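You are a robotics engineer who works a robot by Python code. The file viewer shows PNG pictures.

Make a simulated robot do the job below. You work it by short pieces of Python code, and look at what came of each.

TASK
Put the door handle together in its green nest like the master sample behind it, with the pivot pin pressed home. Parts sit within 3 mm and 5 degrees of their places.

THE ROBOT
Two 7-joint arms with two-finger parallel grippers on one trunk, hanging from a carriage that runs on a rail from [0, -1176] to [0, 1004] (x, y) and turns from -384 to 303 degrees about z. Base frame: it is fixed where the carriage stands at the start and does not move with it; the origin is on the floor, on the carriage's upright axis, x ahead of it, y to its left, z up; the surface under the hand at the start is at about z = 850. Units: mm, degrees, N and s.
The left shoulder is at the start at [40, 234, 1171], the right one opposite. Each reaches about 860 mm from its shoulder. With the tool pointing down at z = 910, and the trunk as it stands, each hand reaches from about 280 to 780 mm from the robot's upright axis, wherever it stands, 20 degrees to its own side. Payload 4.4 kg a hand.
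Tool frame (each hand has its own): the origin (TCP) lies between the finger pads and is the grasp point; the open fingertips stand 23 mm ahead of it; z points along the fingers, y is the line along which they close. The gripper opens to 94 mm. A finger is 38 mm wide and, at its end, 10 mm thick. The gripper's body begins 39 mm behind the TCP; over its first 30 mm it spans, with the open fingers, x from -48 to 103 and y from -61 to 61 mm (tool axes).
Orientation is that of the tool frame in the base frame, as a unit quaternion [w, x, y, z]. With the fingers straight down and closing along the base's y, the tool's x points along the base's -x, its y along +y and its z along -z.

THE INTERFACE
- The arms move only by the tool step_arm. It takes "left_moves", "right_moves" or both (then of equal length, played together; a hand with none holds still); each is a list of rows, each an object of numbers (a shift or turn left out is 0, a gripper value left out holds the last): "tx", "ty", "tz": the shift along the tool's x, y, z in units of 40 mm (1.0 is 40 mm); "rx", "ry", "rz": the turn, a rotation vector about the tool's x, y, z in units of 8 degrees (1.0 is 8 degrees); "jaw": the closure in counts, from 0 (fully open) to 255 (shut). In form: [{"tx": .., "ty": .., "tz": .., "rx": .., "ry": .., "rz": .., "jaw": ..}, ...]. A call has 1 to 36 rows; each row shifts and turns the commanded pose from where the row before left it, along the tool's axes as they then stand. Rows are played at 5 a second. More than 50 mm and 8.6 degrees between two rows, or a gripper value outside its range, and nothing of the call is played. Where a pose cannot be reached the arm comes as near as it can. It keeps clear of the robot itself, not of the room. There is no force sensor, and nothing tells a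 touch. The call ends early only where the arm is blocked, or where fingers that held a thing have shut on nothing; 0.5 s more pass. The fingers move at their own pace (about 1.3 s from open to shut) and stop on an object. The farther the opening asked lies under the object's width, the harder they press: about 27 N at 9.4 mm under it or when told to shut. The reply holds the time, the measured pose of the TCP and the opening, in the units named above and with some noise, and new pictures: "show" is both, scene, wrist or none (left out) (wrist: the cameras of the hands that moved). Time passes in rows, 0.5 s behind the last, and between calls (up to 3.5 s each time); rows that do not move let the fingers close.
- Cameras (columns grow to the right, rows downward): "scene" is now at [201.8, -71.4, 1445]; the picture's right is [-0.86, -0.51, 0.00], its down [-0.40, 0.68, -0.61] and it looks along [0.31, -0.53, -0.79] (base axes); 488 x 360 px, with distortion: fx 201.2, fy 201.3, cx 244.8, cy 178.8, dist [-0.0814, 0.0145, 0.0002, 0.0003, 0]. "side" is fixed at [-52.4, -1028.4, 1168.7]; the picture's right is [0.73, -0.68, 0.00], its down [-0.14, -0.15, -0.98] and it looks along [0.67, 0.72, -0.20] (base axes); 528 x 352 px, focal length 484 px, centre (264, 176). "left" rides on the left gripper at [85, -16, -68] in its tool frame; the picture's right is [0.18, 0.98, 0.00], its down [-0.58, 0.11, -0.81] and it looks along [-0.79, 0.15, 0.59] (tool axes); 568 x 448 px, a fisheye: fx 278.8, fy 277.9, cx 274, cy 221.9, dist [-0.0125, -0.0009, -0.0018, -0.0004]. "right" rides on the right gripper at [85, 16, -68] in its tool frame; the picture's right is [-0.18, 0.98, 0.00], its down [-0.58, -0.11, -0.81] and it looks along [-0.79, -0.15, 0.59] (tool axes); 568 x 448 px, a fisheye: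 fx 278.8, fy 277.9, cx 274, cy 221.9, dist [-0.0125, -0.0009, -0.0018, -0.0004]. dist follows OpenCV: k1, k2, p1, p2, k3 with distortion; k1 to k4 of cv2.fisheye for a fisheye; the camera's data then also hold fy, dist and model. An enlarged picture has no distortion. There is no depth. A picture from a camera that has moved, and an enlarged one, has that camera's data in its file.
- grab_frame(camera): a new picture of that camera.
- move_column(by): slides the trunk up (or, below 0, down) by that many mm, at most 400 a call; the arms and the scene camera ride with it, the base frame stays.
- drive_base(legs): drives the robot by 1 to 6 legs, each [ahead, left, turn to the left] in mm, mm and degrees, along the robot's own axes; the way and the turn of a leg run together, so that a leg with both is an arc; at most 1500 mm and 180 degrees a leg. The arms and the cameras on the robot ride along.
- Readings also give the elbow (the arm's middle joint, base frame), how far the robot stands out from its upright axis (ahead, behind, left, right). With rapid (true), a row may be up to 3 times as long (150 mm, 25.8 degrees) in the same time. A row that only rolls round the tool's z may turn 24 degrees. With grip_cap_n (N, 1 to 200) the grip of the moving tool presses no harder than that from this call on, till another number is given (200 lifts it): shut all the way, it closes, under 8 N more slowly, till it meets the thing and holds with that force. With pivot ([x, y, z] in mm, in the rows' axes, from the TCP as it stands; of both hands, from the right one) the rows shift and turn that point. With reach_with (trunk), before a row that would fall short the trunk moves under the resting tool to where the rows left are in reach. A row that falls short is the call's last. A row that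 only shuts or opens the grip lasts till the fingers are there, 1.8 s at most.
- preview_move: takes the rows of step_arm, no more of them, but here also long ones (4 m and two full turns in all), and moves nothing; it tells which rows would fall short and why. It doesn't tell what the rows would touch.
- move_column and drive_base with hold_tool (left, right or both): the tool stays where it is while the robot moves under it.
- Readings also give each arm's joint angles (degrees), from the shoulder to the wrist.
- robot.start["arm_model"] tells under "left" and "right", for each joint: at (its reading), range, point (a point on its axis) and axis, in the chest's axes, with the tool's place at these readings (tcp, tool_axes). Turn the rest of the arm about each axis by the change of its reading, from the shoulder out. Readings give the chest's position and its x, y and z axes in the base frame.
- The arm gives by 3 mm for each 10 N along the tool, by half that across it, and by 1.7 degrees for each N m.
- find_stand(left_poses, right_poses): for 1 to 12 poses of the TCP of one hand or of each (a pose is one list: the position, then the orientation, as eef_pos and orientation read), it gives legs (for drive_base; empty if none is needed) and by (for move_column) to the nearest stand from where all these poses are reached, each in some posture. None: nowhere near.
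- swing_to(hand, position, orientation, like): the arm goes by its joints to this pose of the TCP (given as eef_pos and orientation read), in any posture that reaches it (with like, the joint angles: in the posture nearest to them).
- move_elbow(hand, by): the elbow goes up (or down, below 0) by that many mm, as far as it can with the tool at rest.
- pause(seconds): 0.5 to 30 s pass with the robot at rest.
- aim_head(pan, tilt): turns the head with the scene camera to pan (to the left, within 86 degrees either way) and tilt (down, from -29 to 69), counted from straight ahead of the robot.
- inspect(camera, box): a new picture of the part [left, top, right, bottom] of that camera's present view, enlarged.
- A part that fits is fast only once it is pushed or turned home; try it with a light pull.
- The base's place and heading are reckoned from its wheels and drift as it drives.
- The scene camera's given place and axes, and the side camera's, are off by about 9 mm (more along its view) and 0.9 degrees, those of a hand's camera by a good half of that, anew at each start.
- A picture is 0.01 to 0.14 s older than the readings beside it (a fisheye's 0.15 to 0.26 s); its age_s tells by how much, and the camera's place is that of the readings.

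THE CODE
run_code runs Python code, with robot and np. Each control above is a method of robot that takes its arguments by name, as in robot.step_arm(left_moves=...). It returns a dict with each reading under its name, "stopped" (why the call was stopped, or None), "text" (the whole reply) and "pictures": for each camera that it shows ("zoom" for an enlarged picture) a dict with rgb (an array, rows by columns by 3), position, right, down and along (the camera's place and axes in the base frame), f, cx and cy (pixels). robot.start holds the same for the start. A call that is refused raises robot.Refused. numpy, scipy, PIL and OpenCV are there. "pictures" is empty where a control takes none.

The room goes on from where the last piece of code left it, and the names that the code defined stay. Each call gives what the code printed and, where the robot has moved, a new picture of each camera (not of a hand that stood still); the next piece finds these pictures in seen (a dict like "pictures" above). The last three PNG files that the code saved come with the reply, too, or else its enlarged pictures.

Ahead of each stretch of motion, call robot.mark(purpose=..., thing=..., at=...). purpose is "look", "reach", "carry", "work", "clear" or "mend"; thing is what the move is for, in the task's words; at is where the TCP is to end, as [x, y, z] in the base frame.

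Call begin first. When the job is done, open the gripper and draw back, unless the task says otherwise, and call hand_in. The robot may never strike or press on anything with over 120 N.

Request:
begin()

```text
The code runs in /workdir/runs/start0.
time_s: 0.0
left_eef_pos: [478.3, -38.1, 1088.8]
left_orientation: [0.0, 0.0, 1.0, -0.001]
left_finger_gap: 94.1
left_joint angles: [79.6, 7.1, -63.9, 94.4, 80.7, -115.2, 82.9]
left_elbow: [409.0, 251.5, 1117.8]
right_eef_pos: [354.9, -397.9, 1121.8]
right_orientation: [0.0, -0.001, 1.0, -0.001]
right_finger_gap: 93.8
right_joint angles: [57.7, 77.2, -32.0, 126.8, 100.8, -115.2, 48.4]
right_elbow: [135.5, -594.6, 1139.2]
trunk travel left (down, up): [-308.0, 462.0]
robot x, y, heading: [-2.7, 6.5, 0.3]
stands out: [527.0, 94.0, 321.0, 674.0]
chest position: [0.4, -0.5, 1171.5]
chest axes: [[1.0, 0.0, 0.0], [0.0, 1.0, 0.0], [0.0, 0.0, 1.0]]
head pan, tilt: [-59.7, 52.2]
at 0 s; pictures: scene, right, left, side
```

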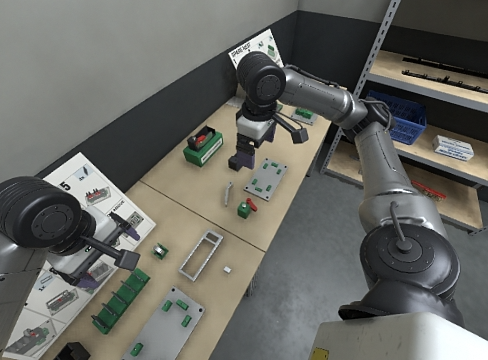

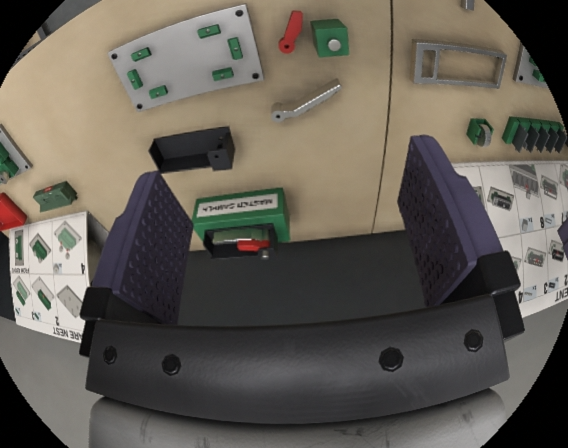

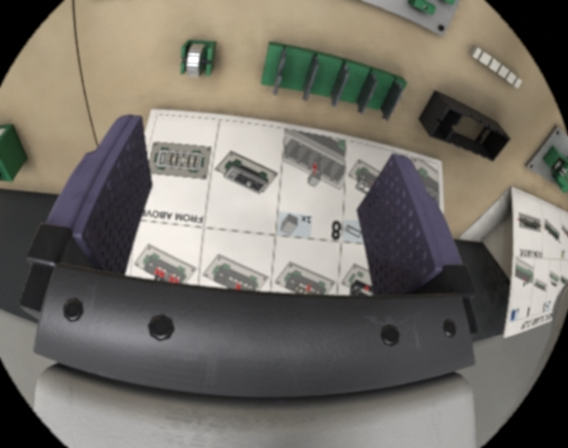

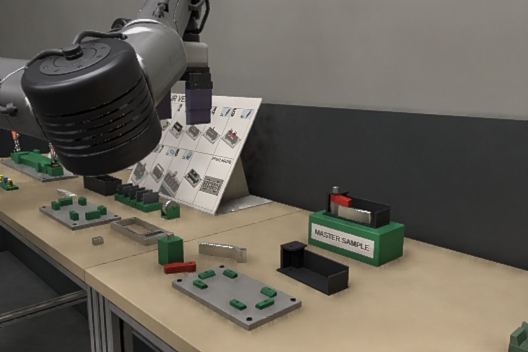

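```python
from PIL import Image
import json
print({k:(v if k not in('pictures','text') else None) for k,v in robot.start.items()})
def save(p,name,scale=1):
    im=Image.fromarray(p['rgb'])
    if scale!=1: im=im.resize((int(im.width*scale),int(im.height*scale)),Image.LANCZOS)
    im.save(name)
def info(p): return {k:v for k,v in p.items() if k!='rgb'}
for k,p in robot.start['pictures'].items(): print(k,p['rgb'].shape,info(p))
r=robot.inspect(camera='side',box=[300,170,410,270]); z1=r['pictures']['zoom']; print(z1['rgb'].shape,info(z1)); save(z1,'a.png')
r=robot.inspect(camera='side',box=[150,220,360,335]); z2=r['pictures']['zoom']; save(z2,'b.png')
r=robot.inspect(camera='right',box=[185,180,300,275]); z3=r['pictures']['zoom']; save(z3,'c.png')
```

```text
{'stopped': None, 'text': None, 'time_s': 0.0, 'left_eef_pos': [478.3, -38.1, 1088.8], 'left_orientation': [0.0, 0.0, 1.0, -0.001], 'left_finger_gap': 94.1, 'left_joint angles': [79.6, 7.1, -63.9, 94.4, 80.7, -115.2, 82.9], 'left_elbow': [409.0, 251.5, 1117.8], 'right_eef_pos': [354.9, -397.9, 1121.8], 'right_orientation': [0.0, -0.001, 1.0, -0.001], 'right_finger_gap': 93.8, 'right_joint angles': [57.7, 77.2, -32.0, 126.8, 100.8, -115.2, 48.4], 'right_elbow': [135.5, -594.6, 1139.2], 'trunk travel left (down, up)': [-308.0, 462.0], 'robot x, y, heading': [-2.7, 6.5, 0.3], 'stands out': [527.0, 94.0, 321.0, 674.0], 'chest position': [0.4, -0.5, 1171.5], 'chest axes': [[1.0, 0.0, 0.0], [0.0, 1.0, 0.0], [0.0, 0.0, 1.0]], 'head pan, tilt': [-59.7, 52.2], 'pictures': None, 'arm_model': {'left': {'at': [79.59, 7.08, -63.91, 94.43, 80.67, -115.17, 82.87], 'range': [[-66.0, 170.0], [-23.0, 147.0], [-147.0, 147.0], [2.0, 144.0], [-164.0, 164.0], [-115.0, 115.0], [-172.0, 172.0]], 'point': [[40.0, 161.4, 0.0], [40.0, 234.3, 0.0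], [149.7, 248.2, -20.1], [411.4, 252.7, -54.2], [454.0, 160.8, -14.5], [478.9, -38.0, 79.6], [478.9, -38.0, 24.6]], 'axis': [[0.0, -1.0, 0.0], [0.1806, 0.0, 0.9836], [-0.976, -0.1233, 0.1792], [-0.1089, -0.4365, -0.8931], [-0.1124, 0.8981, -0.4252], [-0.9923, -0.1241, 0.0], [0.0, -0.0001, 1.0]], 'slides': [False, False, False, False, False, False, False], 'tcp': [478.9, -38.0, -82.4], 'tool_axes': [[-1.0, -0.0001, 0.0], [-0.0001, 1.0, 0.0001], [0.0, 0.0001, -1.0]]}, 'right': {'at': [57.73, 77.19, -31.95, 126.8, 100.76, -115.16, 48.41], 'range': [[-66.0, 170.0], [-23.0, 147.0], [-147.0, 147.0], [2.0, 144.0], [-164.0, 164.0], [-115.0, 115.0], [-172.0, 172.0]], 'point': [[40.0, -161.4, 0.0], [40.0, -234.4, 0.0], [61.1, -343.9, -13.3], [138.0, -595.9, -30.5], [221.8, -547.4, 19.1], [354.6, -397.4, 113.0], [354.6, -397.4, 58.0]], 'axis': [[0.0, -1.0, 0.0], [-0.534, 0.0, -0.8455], [0.1874, -0.9751, -0.1184], [-0.4169, -0.1881, 0.8893], [0.5999, 0.6781, 0.4247], [0.7487, -0.6629, 0.0009], [0.0003, -0.0011, -1.0]], 'slides': [False, False, False, False, False, False, False], 'tcp': [354.6, -397.5, -49.0], 'tool_axes': [[-1.0, -0.0013, -0.0003], [-0.0013, 1.0, -0.0011], [0.0003, -0.0011, -1.0]]}}}
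scene (360, 488, 3) {'position': array([ 201.8,  -71.4, 1445. ]), 'right': array([-0.863 , -0.5053,  0.    ]), 'down': array([-0.3993,  0.682 , -0.6127]), 'along': array([ 0.3096, -0.5288, -0.7903]), 'f': 201.2, 'cx': 244.8, 'cy': 178.8, 'fy': 201.3, 'dist': array([-0.0814,  0.0145,  0.0002,  0.0003,  0.    ]), 'model': 'radial', 'age_s': 0.124}
right (448, 568, 3) {'position': array([ 269.2, -381.6, 1189.8]), 'right': array([ 0.184 ,  0.9829, -0.0021]), 'down': array([ 0.5814, -0.1072,  0.8066]), 'along': array([ 0.7926, -0.1496, -0.5912]), 'f': 278.8, 'cx': 274.0, 'cy': 221.9, 'fy': 277.9, 'dist': array([-0.0125, -0.0009, -0.0018, -0.0004]), 'model': 'fisheye', 'age_s': 0.203}
left (448, 568, 3) {'position': array([ 393.6,  -53.9, 1157. ]), 'right': array([-1.852e-01,  9.827e-01, -1.000e-04]), 'down': array([0.581 , 0.1095, 0.8065]), 'along': array([ 0.7926,  0.1492, -0.5912]), 'f': 278.8, 'cx': 274.0, 'cy': 221.9, 'fy': 277.9, 'dist': array([-0.0125, -0.0009, -0.0018, -0.0004]), 'model': 'fisheye', 'age_s': 0.21}
side (352, 528, 3) {'position': array([  -52.4, -1028.4,  1168.7]), 'right': array([ 0.7317, -0.6816,  0.    ]), 'down': array([-0.1362, -0.1462, -0.9798]), 'along': array([ 0.6679,  0.717 , -0.1999]), 'f': 483.6, 'cx': 264.0, 'cy': 176.0, 'age_s': 0.126}
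(352, 528, 3) {'position': array([  -52.4, -1028.4,  1168.7]), 'right': array([ 0.7317, -0.6816,  0.    ]), 'down': array([-0.1362, -0.1462, -0.9798]), 'along': array([ 0.6679,  0.717 , -0.1999]), 'f': 1702.1, 'cx': -56.3, 'cy': 21.1, 'age_s': 0.126}
at 0 s; pictures: a.png, b.png, c.png
```

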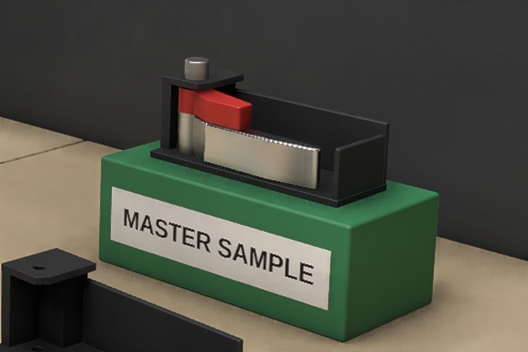

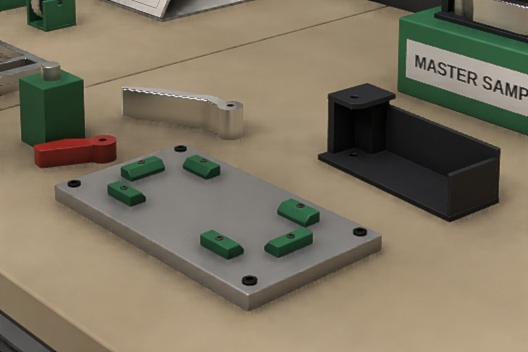

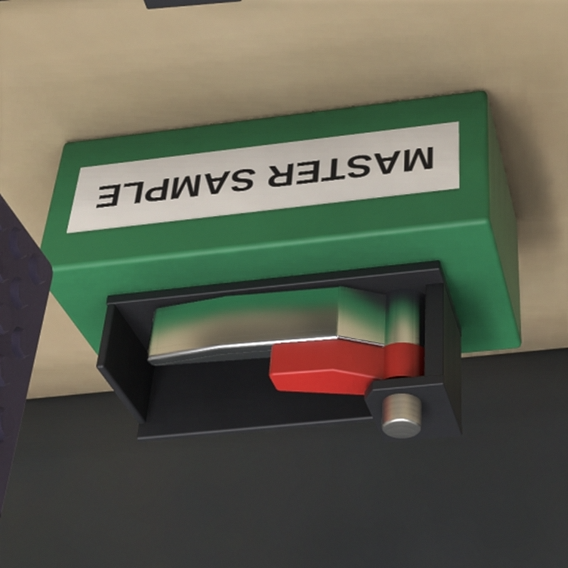

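```python
Z={}
def zoom(cam,box,name):
    r=robot.inspect(camera=cam,box=box); z=r['pictures']['zoom']; Z[name]=z; save(z,name+'.png',1.6); return z
Z['s_master']=z1;Z['s_parts']=z2;Z['r_master']=z3
zoom('right',[140,105,245,195],'r_house')
zoom('right',[255,0,365,130],'r_parts')
zoom('right',[100,0,275,120],'r_nest')
for k in Z: print(k,Z[k]['rgb'].shape,info(Z[k]))
```

```text
s_master (352, 528, 3) {'position': array([  -52.4, -1028.4,  1168.7]), 'right': array([ 0.7317, -0.6816,  0.    ]), 'down': array([-0.1362, -0.1462, -0.9798]), 'along': array([ 0.6679,  0.717 , -0.1999]), 'f': 1702.1, 'cx': -56.3, 'cy': 21.1, 'age_s': 0.126}
s_parts (352, 528, 3) {'position': array([  -52.4, -1028.4,  1168.7]), 'right': array([ 0.7317, -0.6816,  0.    ]), 'down': array([-0.1362, -0.1462, -0.9798]), 'along': array([ 0.6679,  0.717 , -0.1999]), 'f': 1215.8, 'cx': 286.6, 'cy': -79.2, 'age_s': 0.126}
r_master (568, 568, 3) {'position': array([ 269.2, -381.6, 1189.8]), 'right': array([ 0.184 ,  0.9829, -0.0021]), 'down': array([ 0.5814, -0.1072,  0.8066]), 'along': array([ 0.7926, -0.1496, -0.5912]), 'f': 1319.9, 'cx': 442.6, 'cy': 255.4, 'age_s': 0.203}
r_house (568, 568, 3) {'position': array([ 269.2, -381.6, 1189.8]), 'right': array([ 0.184 ,  0.9829, -0.0021]), 'down': array([ 0.5814, -0.1072,  0.8066]), 'along': array([ 0.7926, -0.1496, -0.5912]), 'f': 1239.3, 'cx': 697.8, 'cy': 649.2, 'age_s': 0.203}
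r_parts (568, 568, 3) {'position': array([ 269.2, -381.6, 1189.8]), 'right': array([ 0.184 ,  0.9829, -0.0021]), 'down': array([ 0.5814, -0.1072,  0.8066]), 'along': array([ 0.7926, -0.1496, -0.5912]), 'f': 749.6, 'cx': 148.3, 'cy': 826.1, 'age_s': 0.203}
r_nest (568, 568, 3) {'position': array([ 269.2, -381.6, 1189.8]), 'right': array([ 0.184 ,  0.9829, -0.0021]), 'down': array([ 0.5814, -0.1072,  0.8066]), 'along': array([ 0.7926, -0.1496, -0.5912]), 'f': 550.2, 'cx': 565.2, 'cy': 751.5, 'age_s': 0.203}
at 0 s; pictures: r_house.png, r_parts.png, r_nest.png
```

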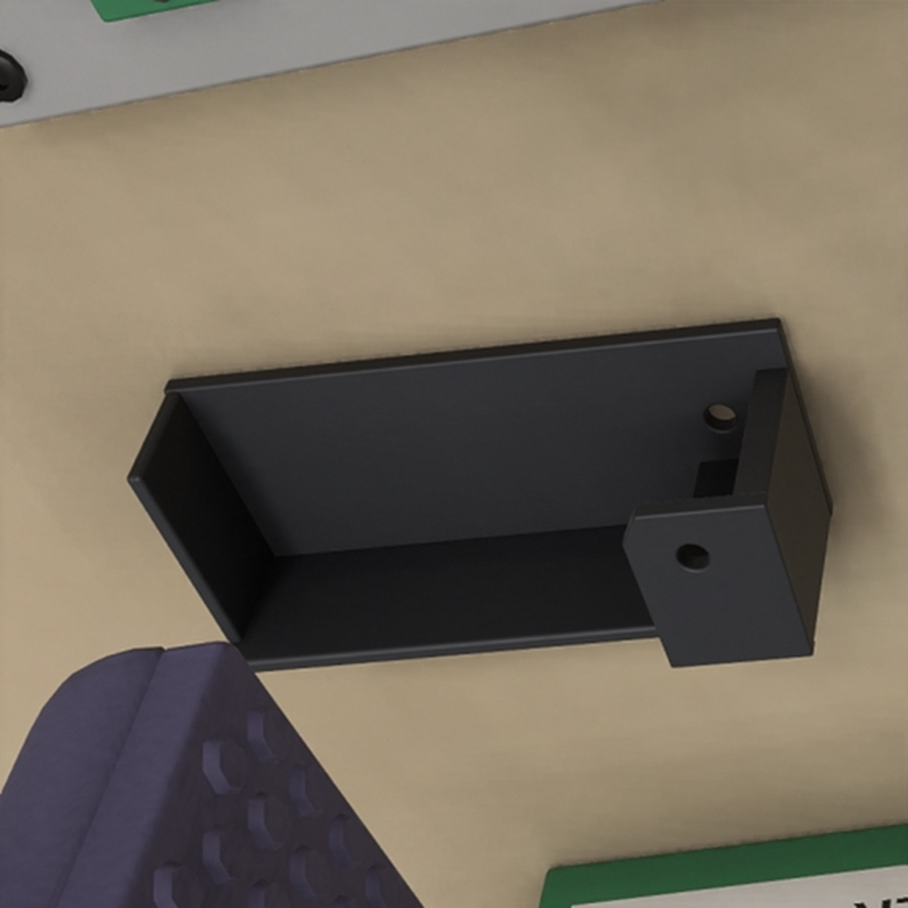

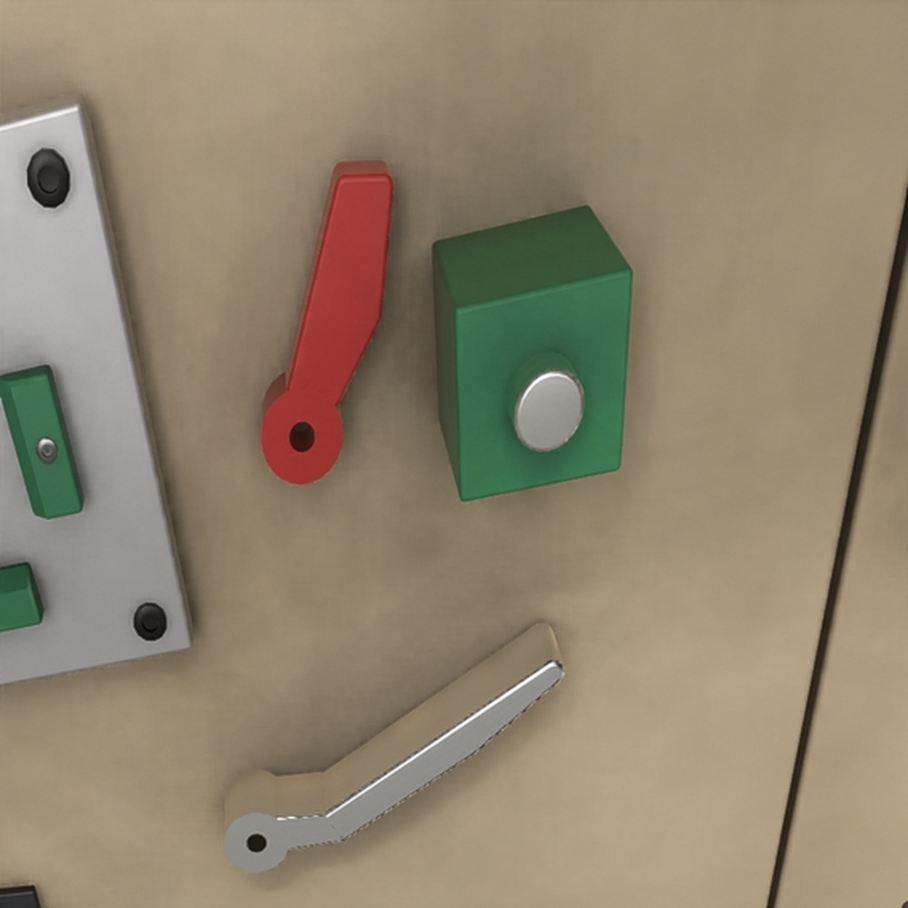

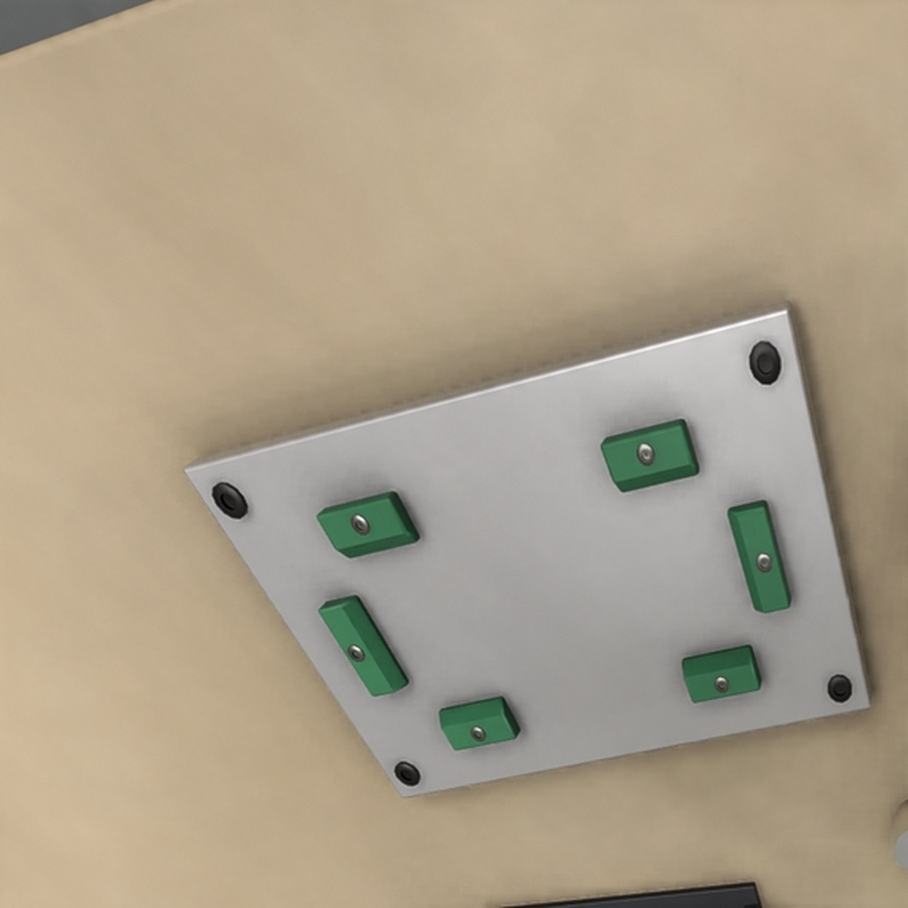

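```python
zoom('scene',[175,118,235,172],'c_master')
zoom('scene',[215,140,295,225],'c_parts')
zoom('scene',[215,20,325,130],'c_far')
for k in ['c_master','c_parts']: print(k,Z[k]['rgb'].shape,info(Z[k]))
```

```text
c_master (360, 488, 3) {'position': array([ 201.8,  -71.4, 1445. ]), 'right': array([-0.863 , -0.5053,  0.    ]), 'down': array([-0.3993,  0.682 , -0.6127]), 'along': array([ 0.3096, -0.5288, -0.7903]), 'f': 1313.3, 'cx': 507.9, 'cy': 403.7, 'age_s': 0.124}
c_parts (360, 488, 3) {'position': array([ 201.8,  -71.4, 1445. ]), 'right': array([-0.863 , -0.5053,  0.    ]), 'down': array([-0.3993,  0.682 , -0.6127]), 'along': array([ 0.3096, -0.5288, -0.7903]), 'f': 844.6, 'cx': 200.5, 'cy': 164.0, 'age_s': 0.124}
at 0 s; pictures: c_master.png, c_parts.png, c_far.png
```

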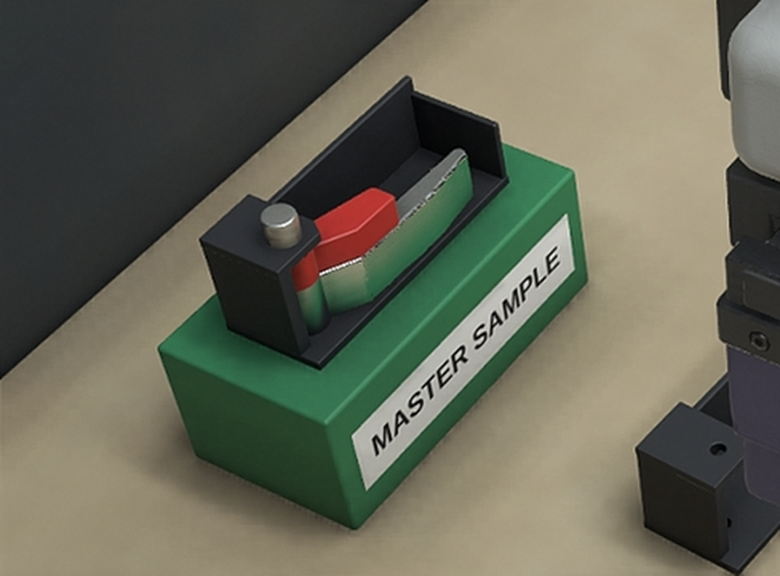

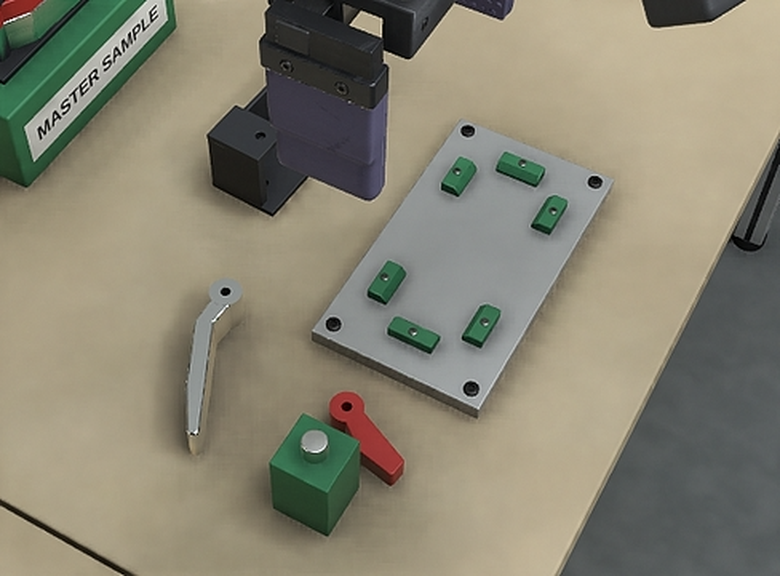

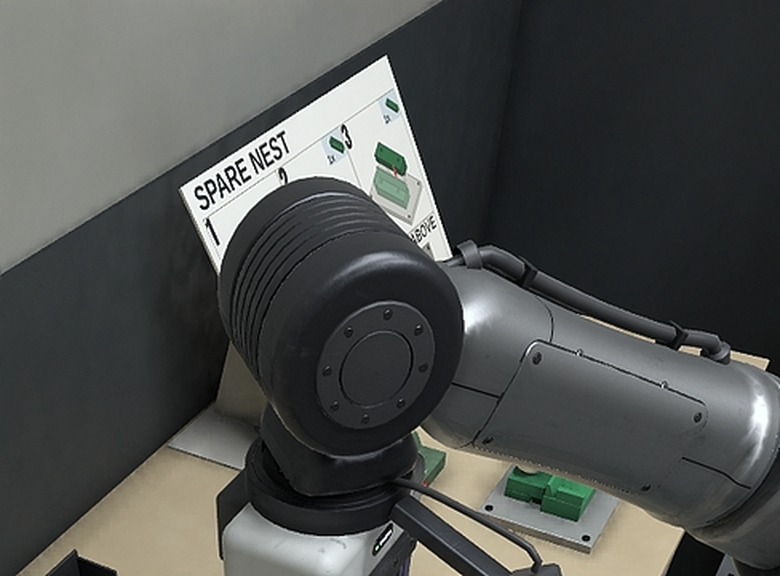

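```python
from scipy.spatial.transform import Rotation as Rot
from scipy.optimize import least_squares
import cv2
np.set_printoptions(precision=2,suppress=True)
def Rc(p):
    R=np.array([p['right'],p['down'],p['along']],float).T
    U,S,Vt=np.linalg.svd(R); return U@Vt
def un(u,v,s): return ((u+.5)/s-.5,(v+.5)/s-.5)
obs0=[('r_nest',1.6,{'bA':(229,499),'bB':(765,362),'bC':(839,688),'bD':(407,773),'pA':(185,469),'pB':(789,309),'pC':(869,708),'pD':(404,797)}),
('c_parts',1.6,{'bA':(595,182),'bB':(471,388),'bC':(333,324),'bD':(467,131),'lev':(225,291),'red':(346,406),'pin':(314,441),'hh':(260,134),'pA':(614,178),'pB':(478,410),'pC':(312,331),'pD':(460,119)}),
('s_parts',1,{'bA':(249,280),'bB':(74,183),'bC':(180,148),'bD':(360,231),'lev':(231,104),'red':(103,139),'pin':(51,66),'hh':(356,97),'hl':(353,154),'pA':(247,295),'pB':(55,185),'pD':(381,236)}),
('r_parts',1.6,{'lev':(256,843),'red':(302,436),'pin':(549,410),'bB':(48,178),'bC':(149,621),'pB':(79,104),'pC':(190,647)}),
('r_house',1.6,{'hh':(693,556),'hl':(719,416)}),
('c_master',1.6,{'hh':(718,449),'mp':(279,215),'m1':(325,423),'m2':(574,169),'m3':(159,346),'m0':(355,529)}),
('r_master',1,{'mp':(401,425),'m1':(489,221),'m3':(521,346),'m0':(486,91)}),
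('s_master',1,{'mp':(197,60),'m1':(101,158),'m2':(349,225),'hh':(38,267)}),
]
def projc(p,P,d=np.zeros(6)):
    R=Rc(p)@Rot.from_rotvec(np.radians(d[3:])).as_matrix()
    q=(np.asarray(P,float)-(p['position']+Rc(p)@d[:3]))@R
    return np.stack([p['f']*q[...,0]/q[...,2]+p['cx'],p['f']*q[...,1]/q[...,2]+p['cy']],-1)
names=sorted({n for o in obs0 for n in o[2]})
def res0(x):
    d={'r':x[:6],'c':x[6:12],'s':x[12:18]}; P=x[18:].reshape(-1,3); out=[]
    for k,s,o in obs0:
        for n,uv in o.items():
            out+=list((projc(Z[k],P[names.index(n)],d[k[0]])-un(*uv,s))/1.0)
    out+=list(x[:3]/3)+list(x[3:6]/.3)+list(x[6:9]/6)+list(x[9:12]/.55)+list(x[12:15]/6)+list(x[15:18]/.55)
    return np.array(out)
x0=np.r_[np.zeros(18),np.tile([450,-450,860.],len(names))]
s=least_squares(res0,x0)
print(s.cost,s.x[:18].reshape(3,6))
P0=dict(zip(names,s.x[18:].reshape(-1,3)))
for n in names: print(n,P0[n])
print(np.abs(s.fun).max())
D0={'r':s.x[:6],'c':s.x[6:12],'s':s.x[12:18]}
```

```text
14.16118667272969 [[ -0.98  -1.79   3.87   0.19  -0.1   -0.18]
 [  5.91  -5.12 -11.23   0.08  -0.03   0.62]
 [ -4.69  -3.59   3.13   0.32  -0.39  -0.28]]
bA [ 317.39 -591.47  873.51]
bB [ 317.71 -430.34  874.12]
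bC [ 398.29 -430.42  874.88]
bD [ 398.57 -591.06  874.01]
hh [ 485.78 -501.34  907.72]
hl [ 485.03 -501.33  868.59]
lev [ 454.47 -413.71  886.37]
m0 [ 603.43 -431.43  867.12]
m1 [ 604.58 -431.51  923.22]
m2 [ 604.04 -588.4   923.45]
m3 [ 679.16 -431.34  924.72]
mp [ 638.66 -466.54  976.7 ]
pA [ 309.32 -599.69  871.66]
pB [ 309.46 -421.75  872.32]
pC [ 407.29 -422.36  872.13]
pD [ 407.19 -599.32  871.54]
pin [ 358.54 -342.06  917.58]
red [ 366.96 -388.34  876.83]
1.8713762568326853
at 0 s; pictures: none, as the robot has not moved
```

```python
zoom('side',[272,232,355,298],'s_house')
zoom('side',[318,180,396,232],'s_master2')
zoom('right',[200,215,285,268],'r_master2')
def gam(name,g=0.55,scale=1.6):
    a=(255*(Z[name]['rgb']/255.)**g).astype(np.uint8)
    im=Image.fromarray(a); im=im.resize((int(im.width*scale),int(im.height*scale)),Image.LANCZOS); im.save(name+'.png')
for k in ['s_house','s_master2','r_master2']: gam(k,0.6,2)
```

```text
at 0 s; pictures: s_house.png, s_master2.png, r_master2.png
```

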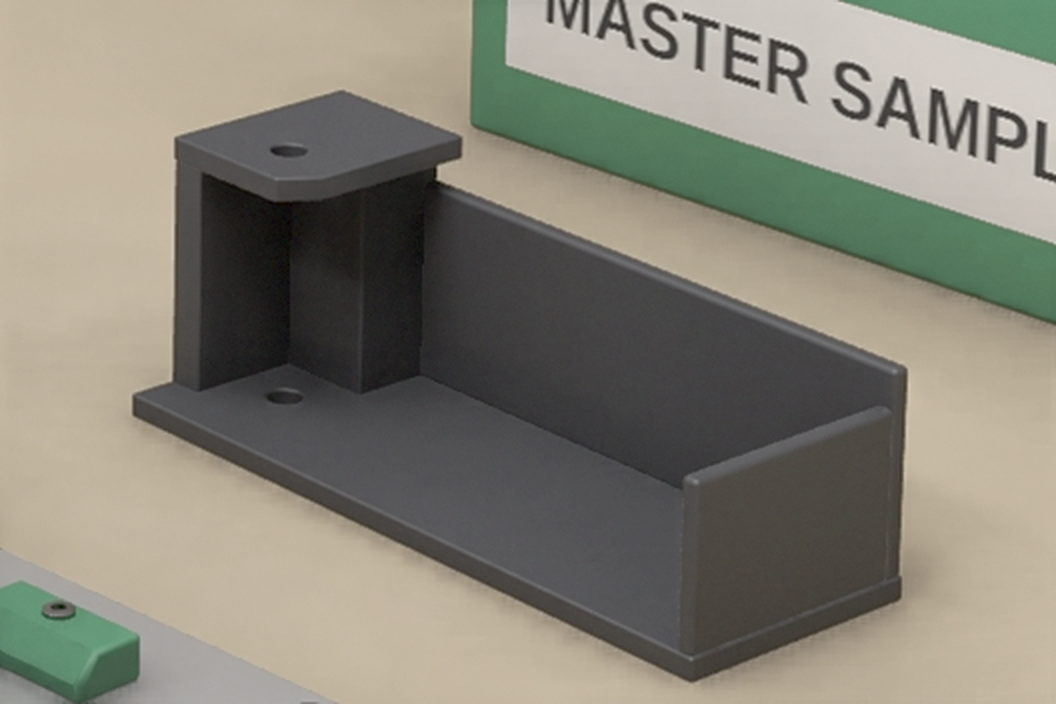

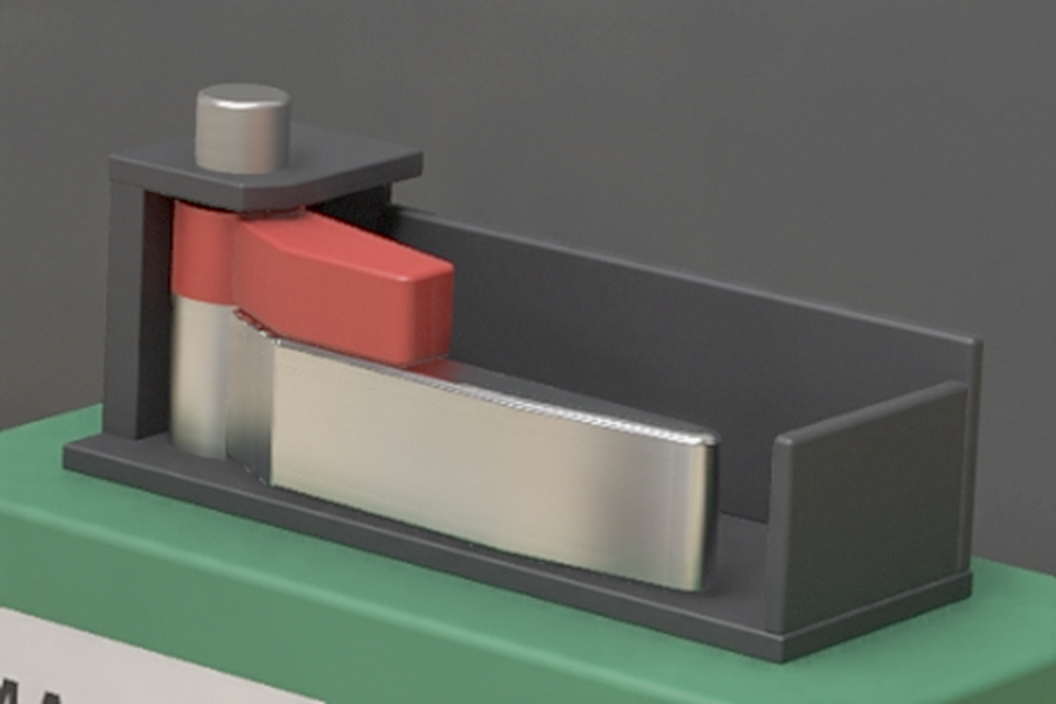

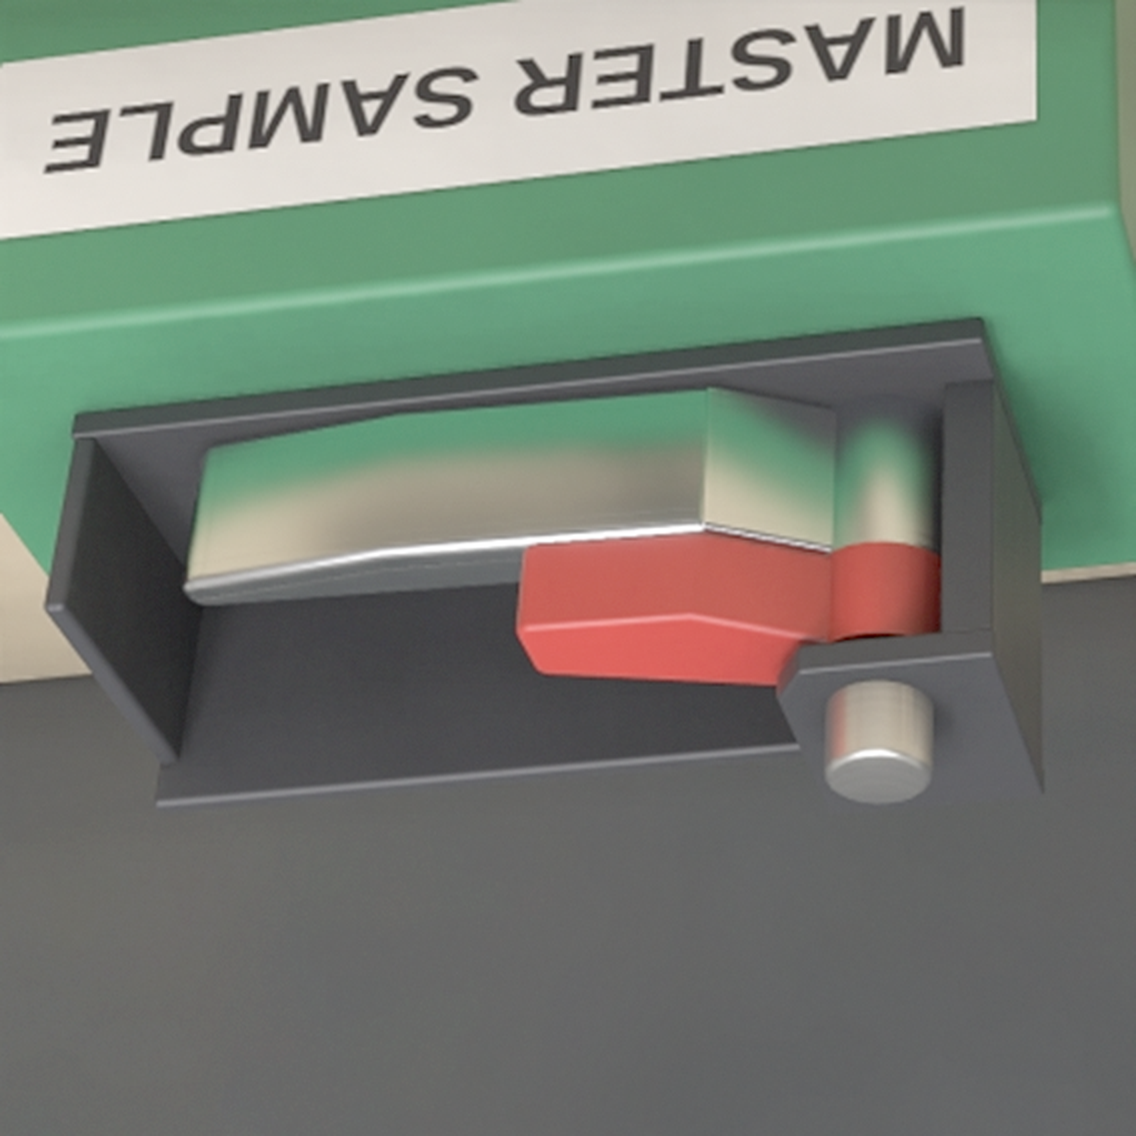

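```python
from PIL import ImageDraw
def rayc(p,u,v,d=np.zeros(6)):
    R=Rc(p)@Rot.from_rotvec(np.radians(d[3:])).as_matrix()
    return p['position']+Rc(p)@d[:3], R@np.array([(u-p['cx'])/p['f'],(v-p['cy'])/p['f'],1])
def onz(p,u,v,z,d=np.zeros(6),s=1):
    o,r=rayc(p,*un(u,v,s),d); return o+r*(z-o[2])/r[2]
def rect(p,z,x0,x1,y0,y1,d=np.zeros(6),k=8,g=0.7,grid=10):
    xs=x1-(np.arange(int((x1-x0)*k))+.5)/k; ys=y1-(np.arange(int((y1-y0)*k))+.5)/k
    X,Y=np.meshgrid(xs,ys,indexing='ij'); uv=projc(p,np.stack([X,Y,np.full_like(X,z)],-1),d).astype(np.float32)
    a=cv2.remap(p['rgb'],uv[...,0],uv[...,1],cv2.INTER_CUBIC)
    a=(255*(a/255.)**g).astype(np.uint8)
    im=Image.fromarray(a); dr=ImageDraw.Draw(im,'RGBA')
    if grid:
        for x in np.arange(np.ceil(x0/grid)*grid,x1,grid):
            dr.line([(0,(x1-x)*k),(im.width,(x1-x)*k)],fill=(0,255,255,70)); dr.text((2,(x1-x)*k),'%d'%x,fill=(255,255,0,255))
        for y in np.arange(np.ceil(y0/grid)*grid,y1,grid):
            dr.line([((y1-y)*k,0),((y1-y)*k,im.height)],fill=(0,255,255,70)); dr.text(((y1-y)*k+2,2),'%d'%y,fill=(255,255,0,255))
    return im
def tri(lst):
    A=np.zeros((3,3));b=np.zeros(3);rs=[]
    for p,uv,s,d in lst:
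        o,r=rayc(p,*un(*uv,s),d); r=r/np.linalg.norm(r); M=np.eye(3)-np.outer(r,r); A+=M;b+=M@o; rs.append((M,o))
    P=np.linalg.solve(A,b); return P,[round(float(np.linalg.norm(M@(P-o))),2) for M,o in rs]
H={'base front +y top':((779,329),(134,396)),'base front +y bot':((777,319),(134,414)),'base front -y top':((166,392),(692,659)),'base front -y bot':((169,381),(692,680)),
'endwall front top':((133,479),(693,480)),'ear front +y':((766,505),(176,139)),'ear back +y':((812,654),(343,91)),'ear back -y':((672,667),(461,137)),'ear front -y':((636,517),(275,181)),'ear ch':((624,541),(327,179)),
'block corner':((699,463),(360,392)),'pocket corner':((738,460),(289,365)),'wall front in':((757,371),(199,388)),'wall front out':((786,369),(173,381))}
for n,(a,b) in H.items(): print(n,*tri([(Z['r_house'],a,1.6,D0['r']),(Z['s_house'],b,2,D0['s'])]))
rect(Z['r_parts'],886.4,435,475,-430,-320,D0['r'],k=10).save('a.png')
rect(Z['r_parts'],876.8,310,385,-410,-355,D0['r'],k=10).save('b.png')
rect(Z['r_nest'],872,300,415,-605,-415,D0['r'],k=6).save('c.png')
```

```text
base front +y top [ 469.82 -484.52  867.18] [0.22, 0.22]
base front +y bot [ 469.38 -485.05  864.54] [0.25, 0.25]
base front -y top [ 461.92 -602.52  866.97] [0.35, 0.35]
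base front -y bot [ 461.7  -602.73  863.97] [0.25, 0.25]
endwall front top [ 462.41 -601.27  892.42] [0.32, 0.32]
ear front +y [ 477.76 -485.08  907.03] [0.23, 0.23]
ear back +y [ 512.02 -487.6   907.54] [0.14, 0.14]
ear back -y [ 510.23 -514.53  907.52] [0.33, 0.33]
ear front -y [ 476.02 -508.23  906.99] [0.39, 0.39]
ear ch [ 481.67 -512.9   906.69] [0.31, 0.31]
block corner [ 494.57 -508.82  868.4 ] [0.15, 0.15]
pocket corner [ 490.87 -498.84  871.97] [1.79, 1.79]
wall front in [ 477.08 -491.12  868.35] [0.02, 0.02]
wall front out [ 477.39 -485.55  868.02] [0.4, 0.4]
at 0 s; pictures: a.png, b.png, c.png
```

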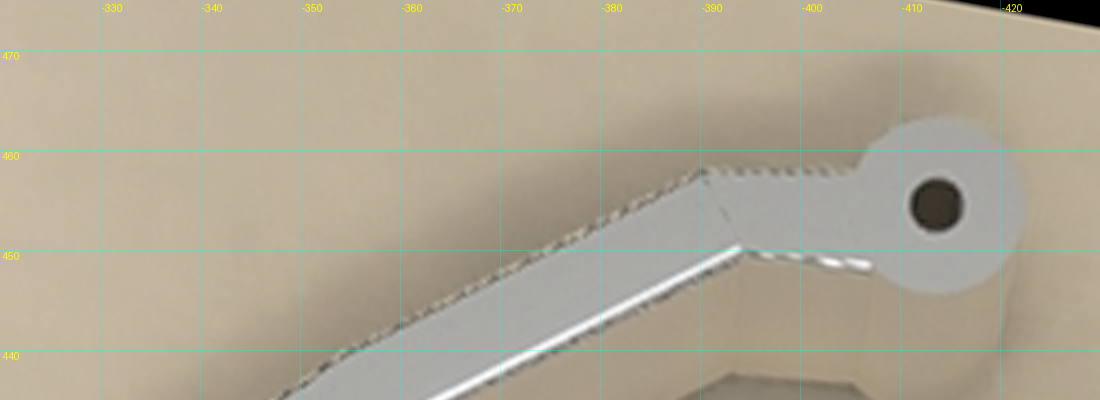

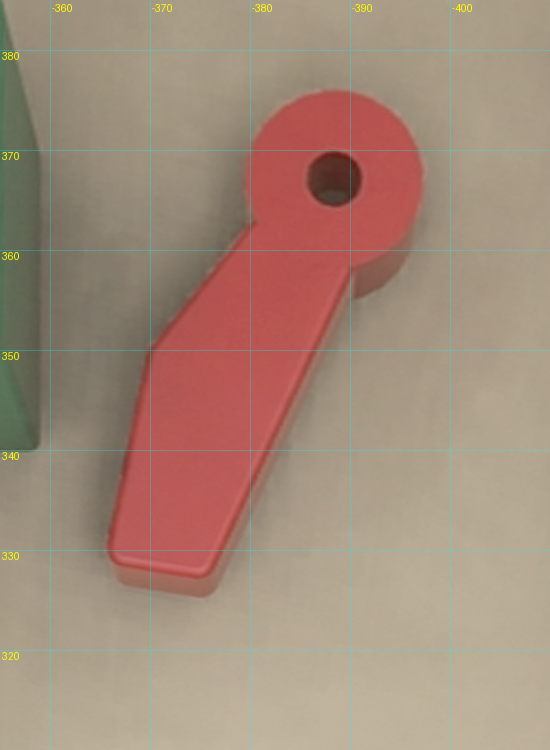

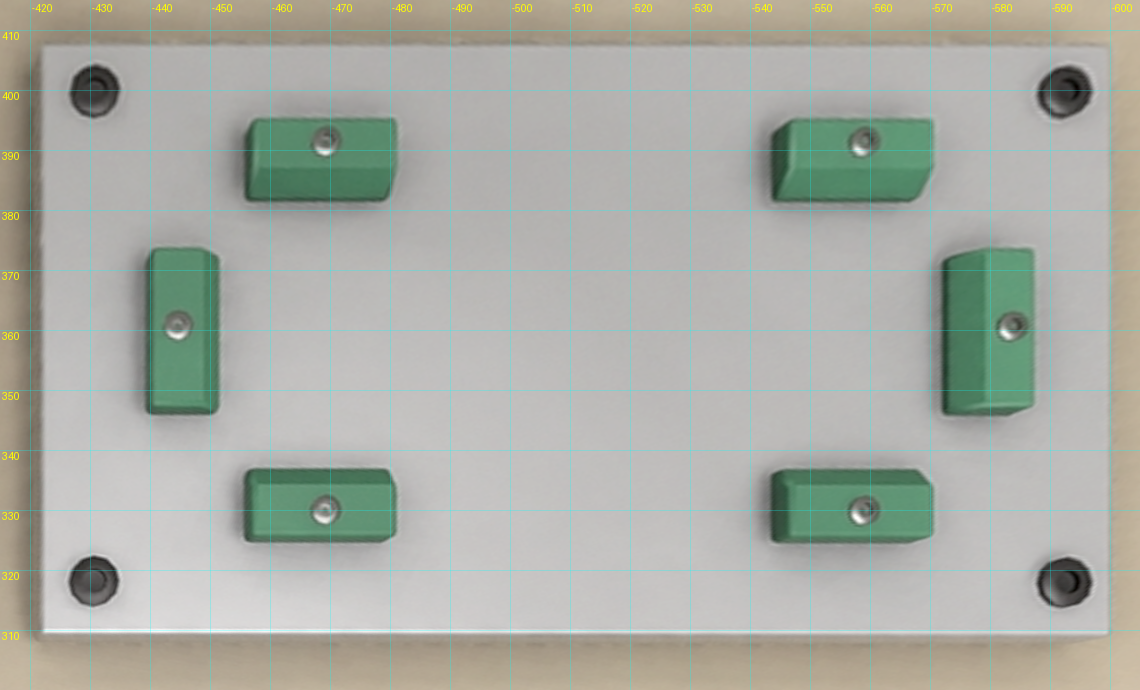

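```python
zoom('scene',[184,123,218,153],'c_master2')
ims=[rect(Z['c_master2'],z,610,680,-580,-440,D0['c'],k=7,g=0.6) for z in (927,949,961.5,967)]
def stack(ims,cols=1):
    w=max(i.width for i in ims);h=max(i.height for i in ims); n=len(ims); rows=(n+cols-1)//cols
    o=Image.new('RGB',(w*cols,h*rows))
    for i,m in enumerate(ims): o.paste(m,((i%cols)*w,(i//cols)*h))
    return o
stack(ims,2).save('a.png')
ims=[rect(Z['r_master2'],z,610,680,-580,-440,D0['r'],k=7,g=0.6) for z in (927,949,961.5,967)]
stack(ims,2).save('b.png')
rect(Z['r_parts'],886.4,405,475,-430,-320,D0['r'],k=10).save('c.png')
```

```text
at 0 s; pictures: a.png, b.png, c.png
```

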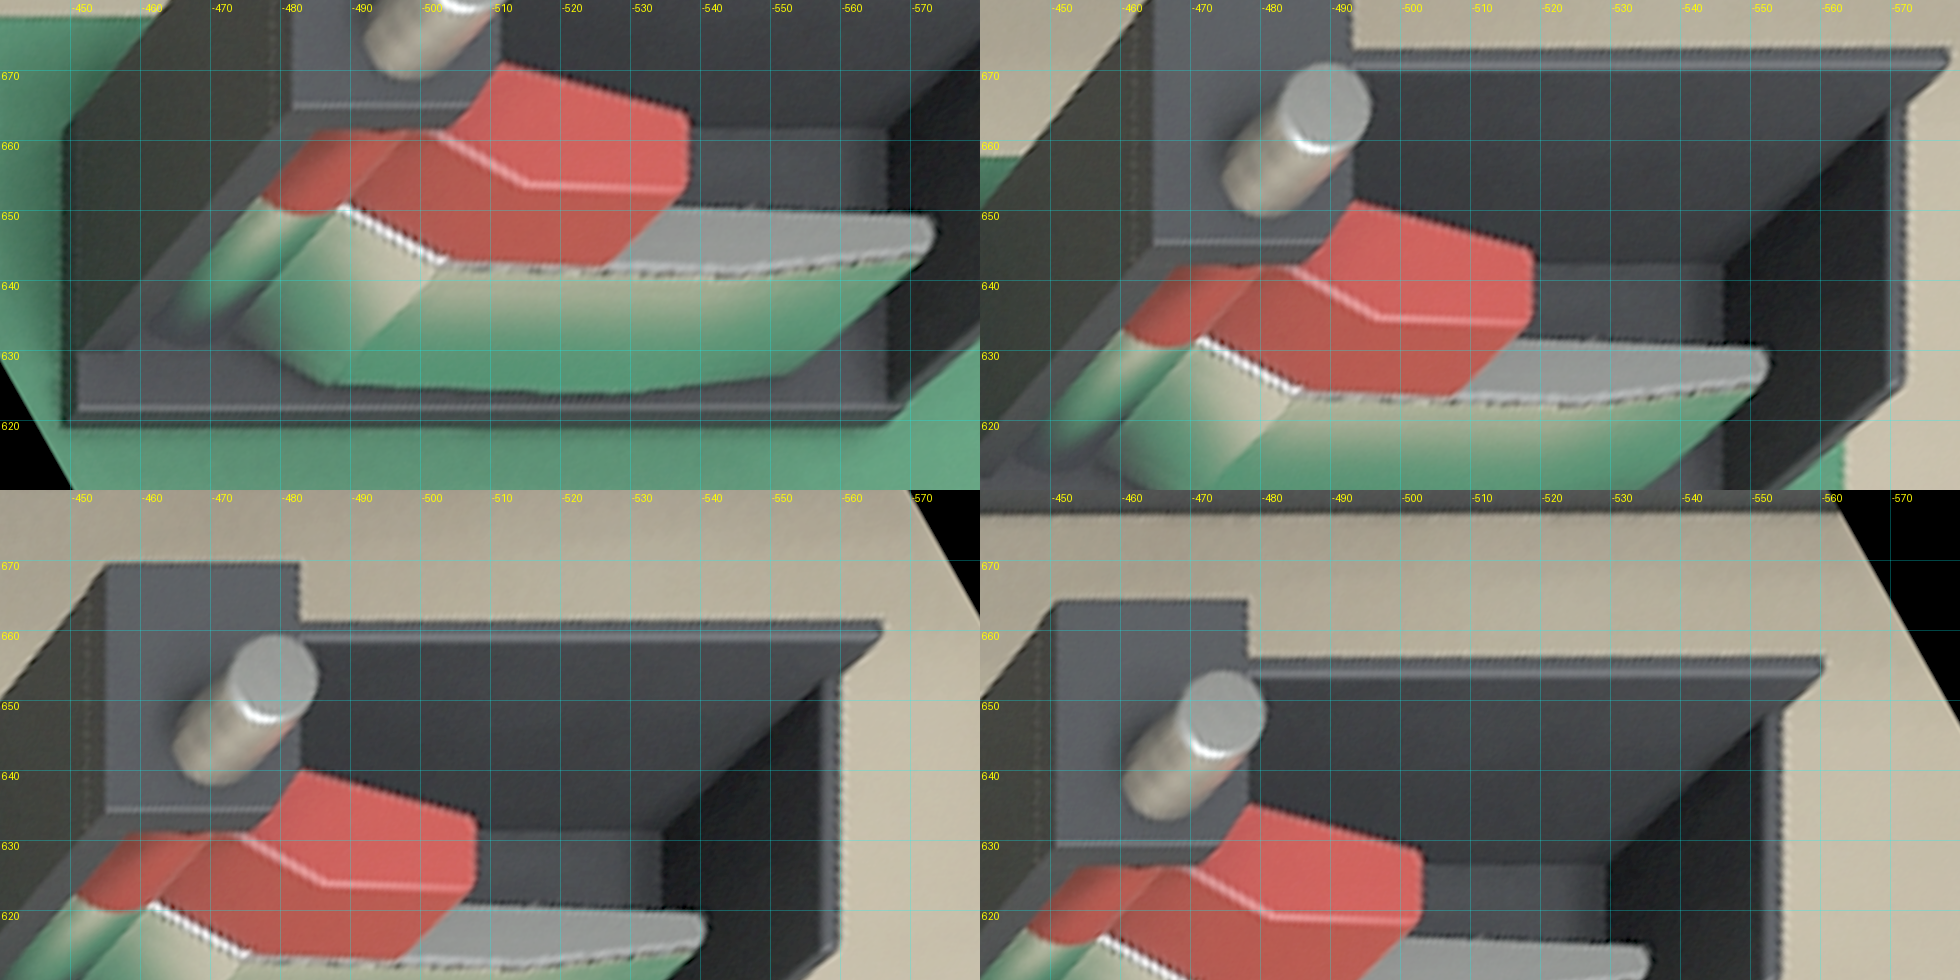

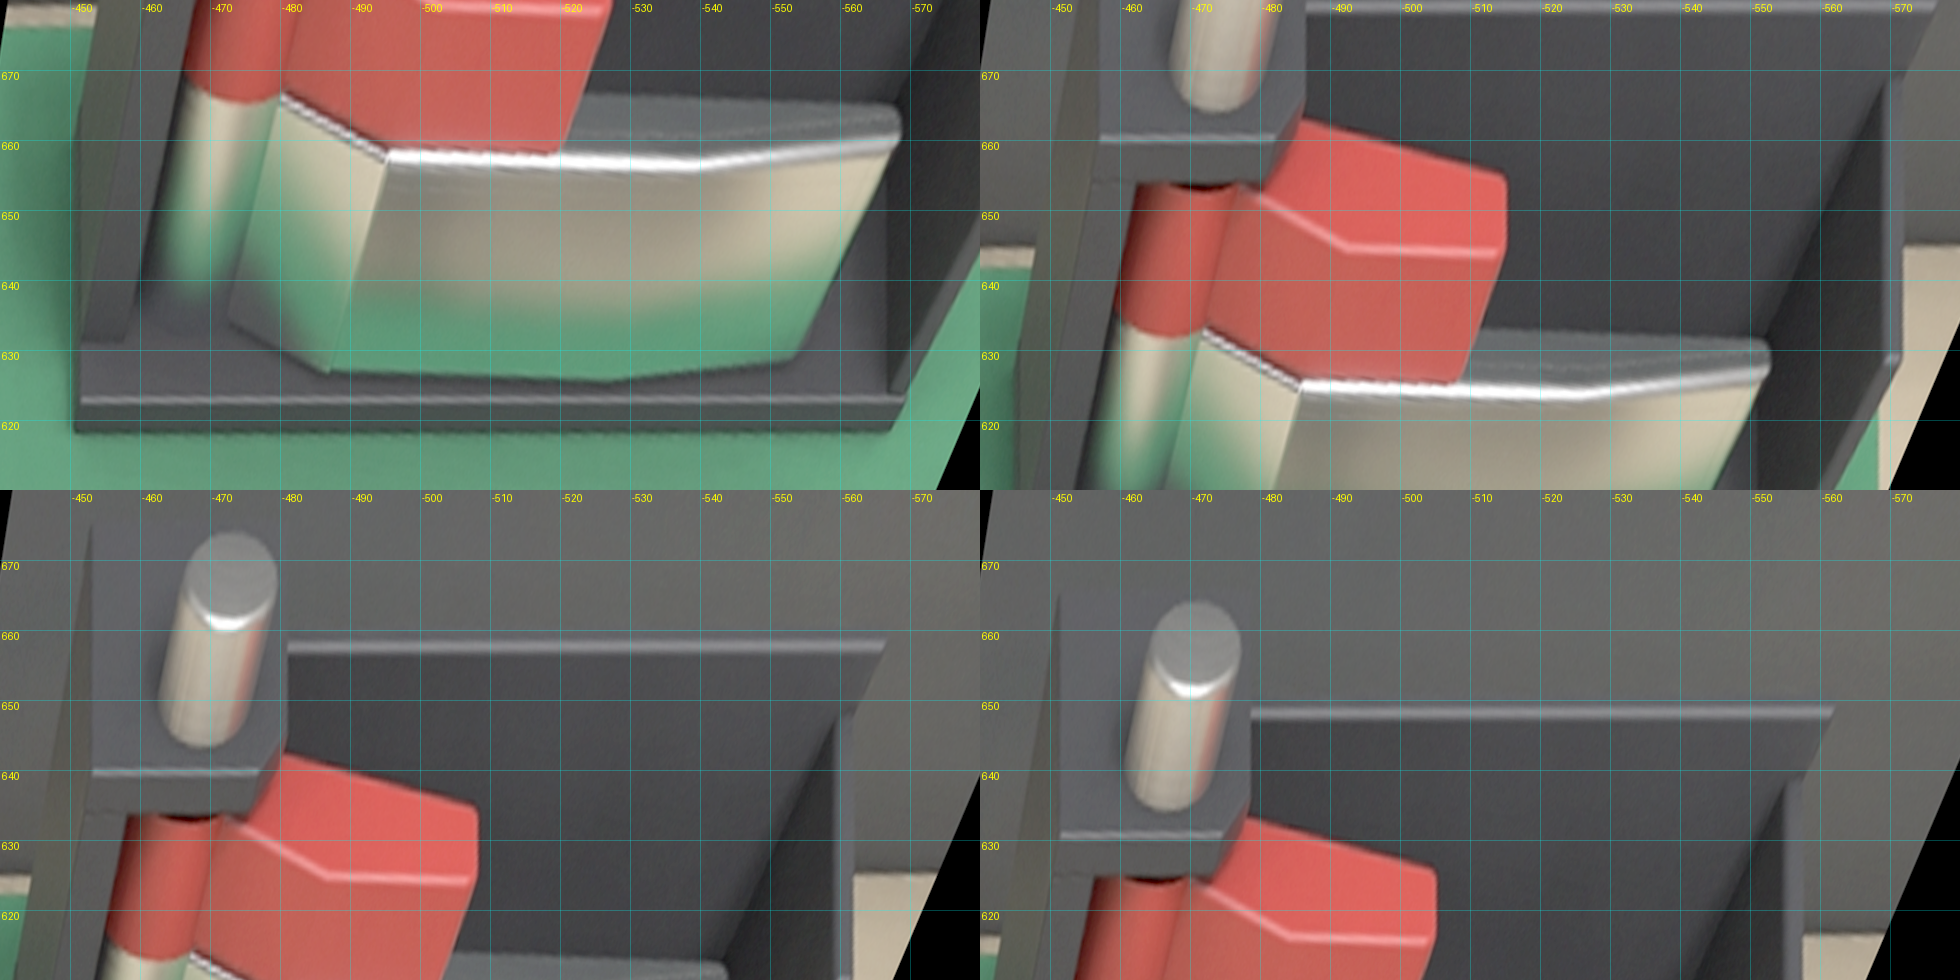

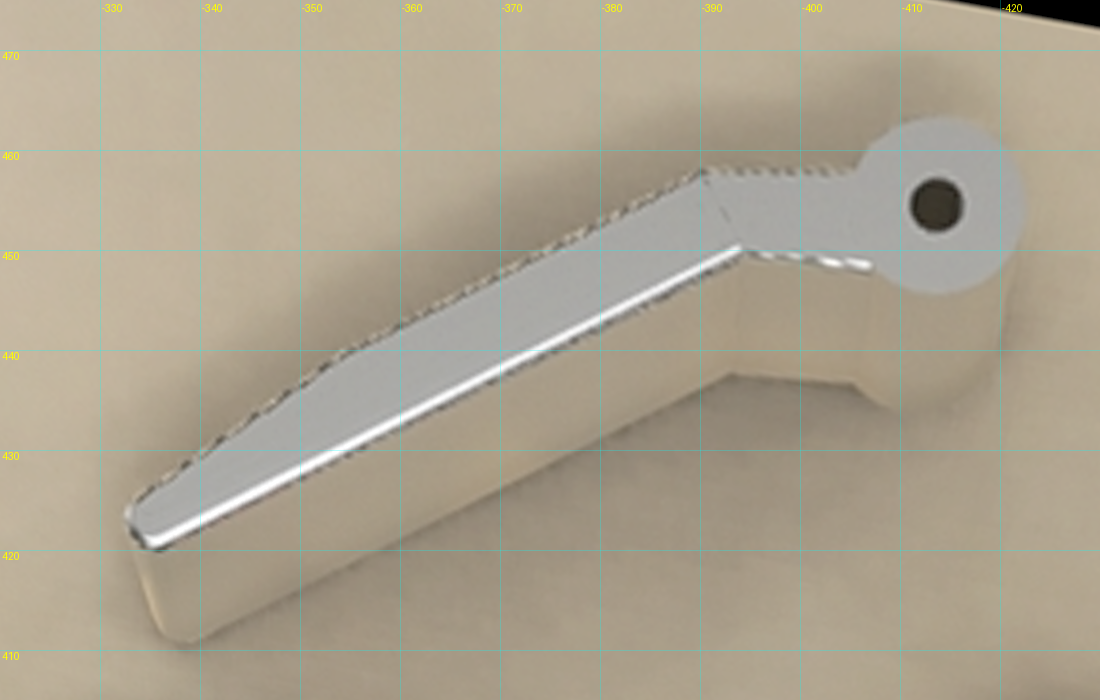

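```python
zoom('side',[150,40,235,130],'s_fing'); gam('s_fing',0.6,2)
zoom('scene',[222,115,282,180],'c_fing'); gam('c_fing',0.6,2)
stack([Image.open('s_fing.png'),Image.open('c_fing.png')],2).save('a.png')
zoom('right',[385,120,530,330],'r_f1'); gam('r_f1',0.6,1.6)
zoom('right',[70,155,210,335],'r_f2'); gam('r_f2',0.6,1.6)
stack([Image.open('r_f2.png'),Image.open('r_f1.png')],2).save('b.png')
stack([rect(Z['r_parts'],z,310,390,-400,-310,D0['r'],k=9) for z in (864,907)],2).save('c.png')
```

```text
at 0 s; pictures: r_f2.png, b.png, c.png
```

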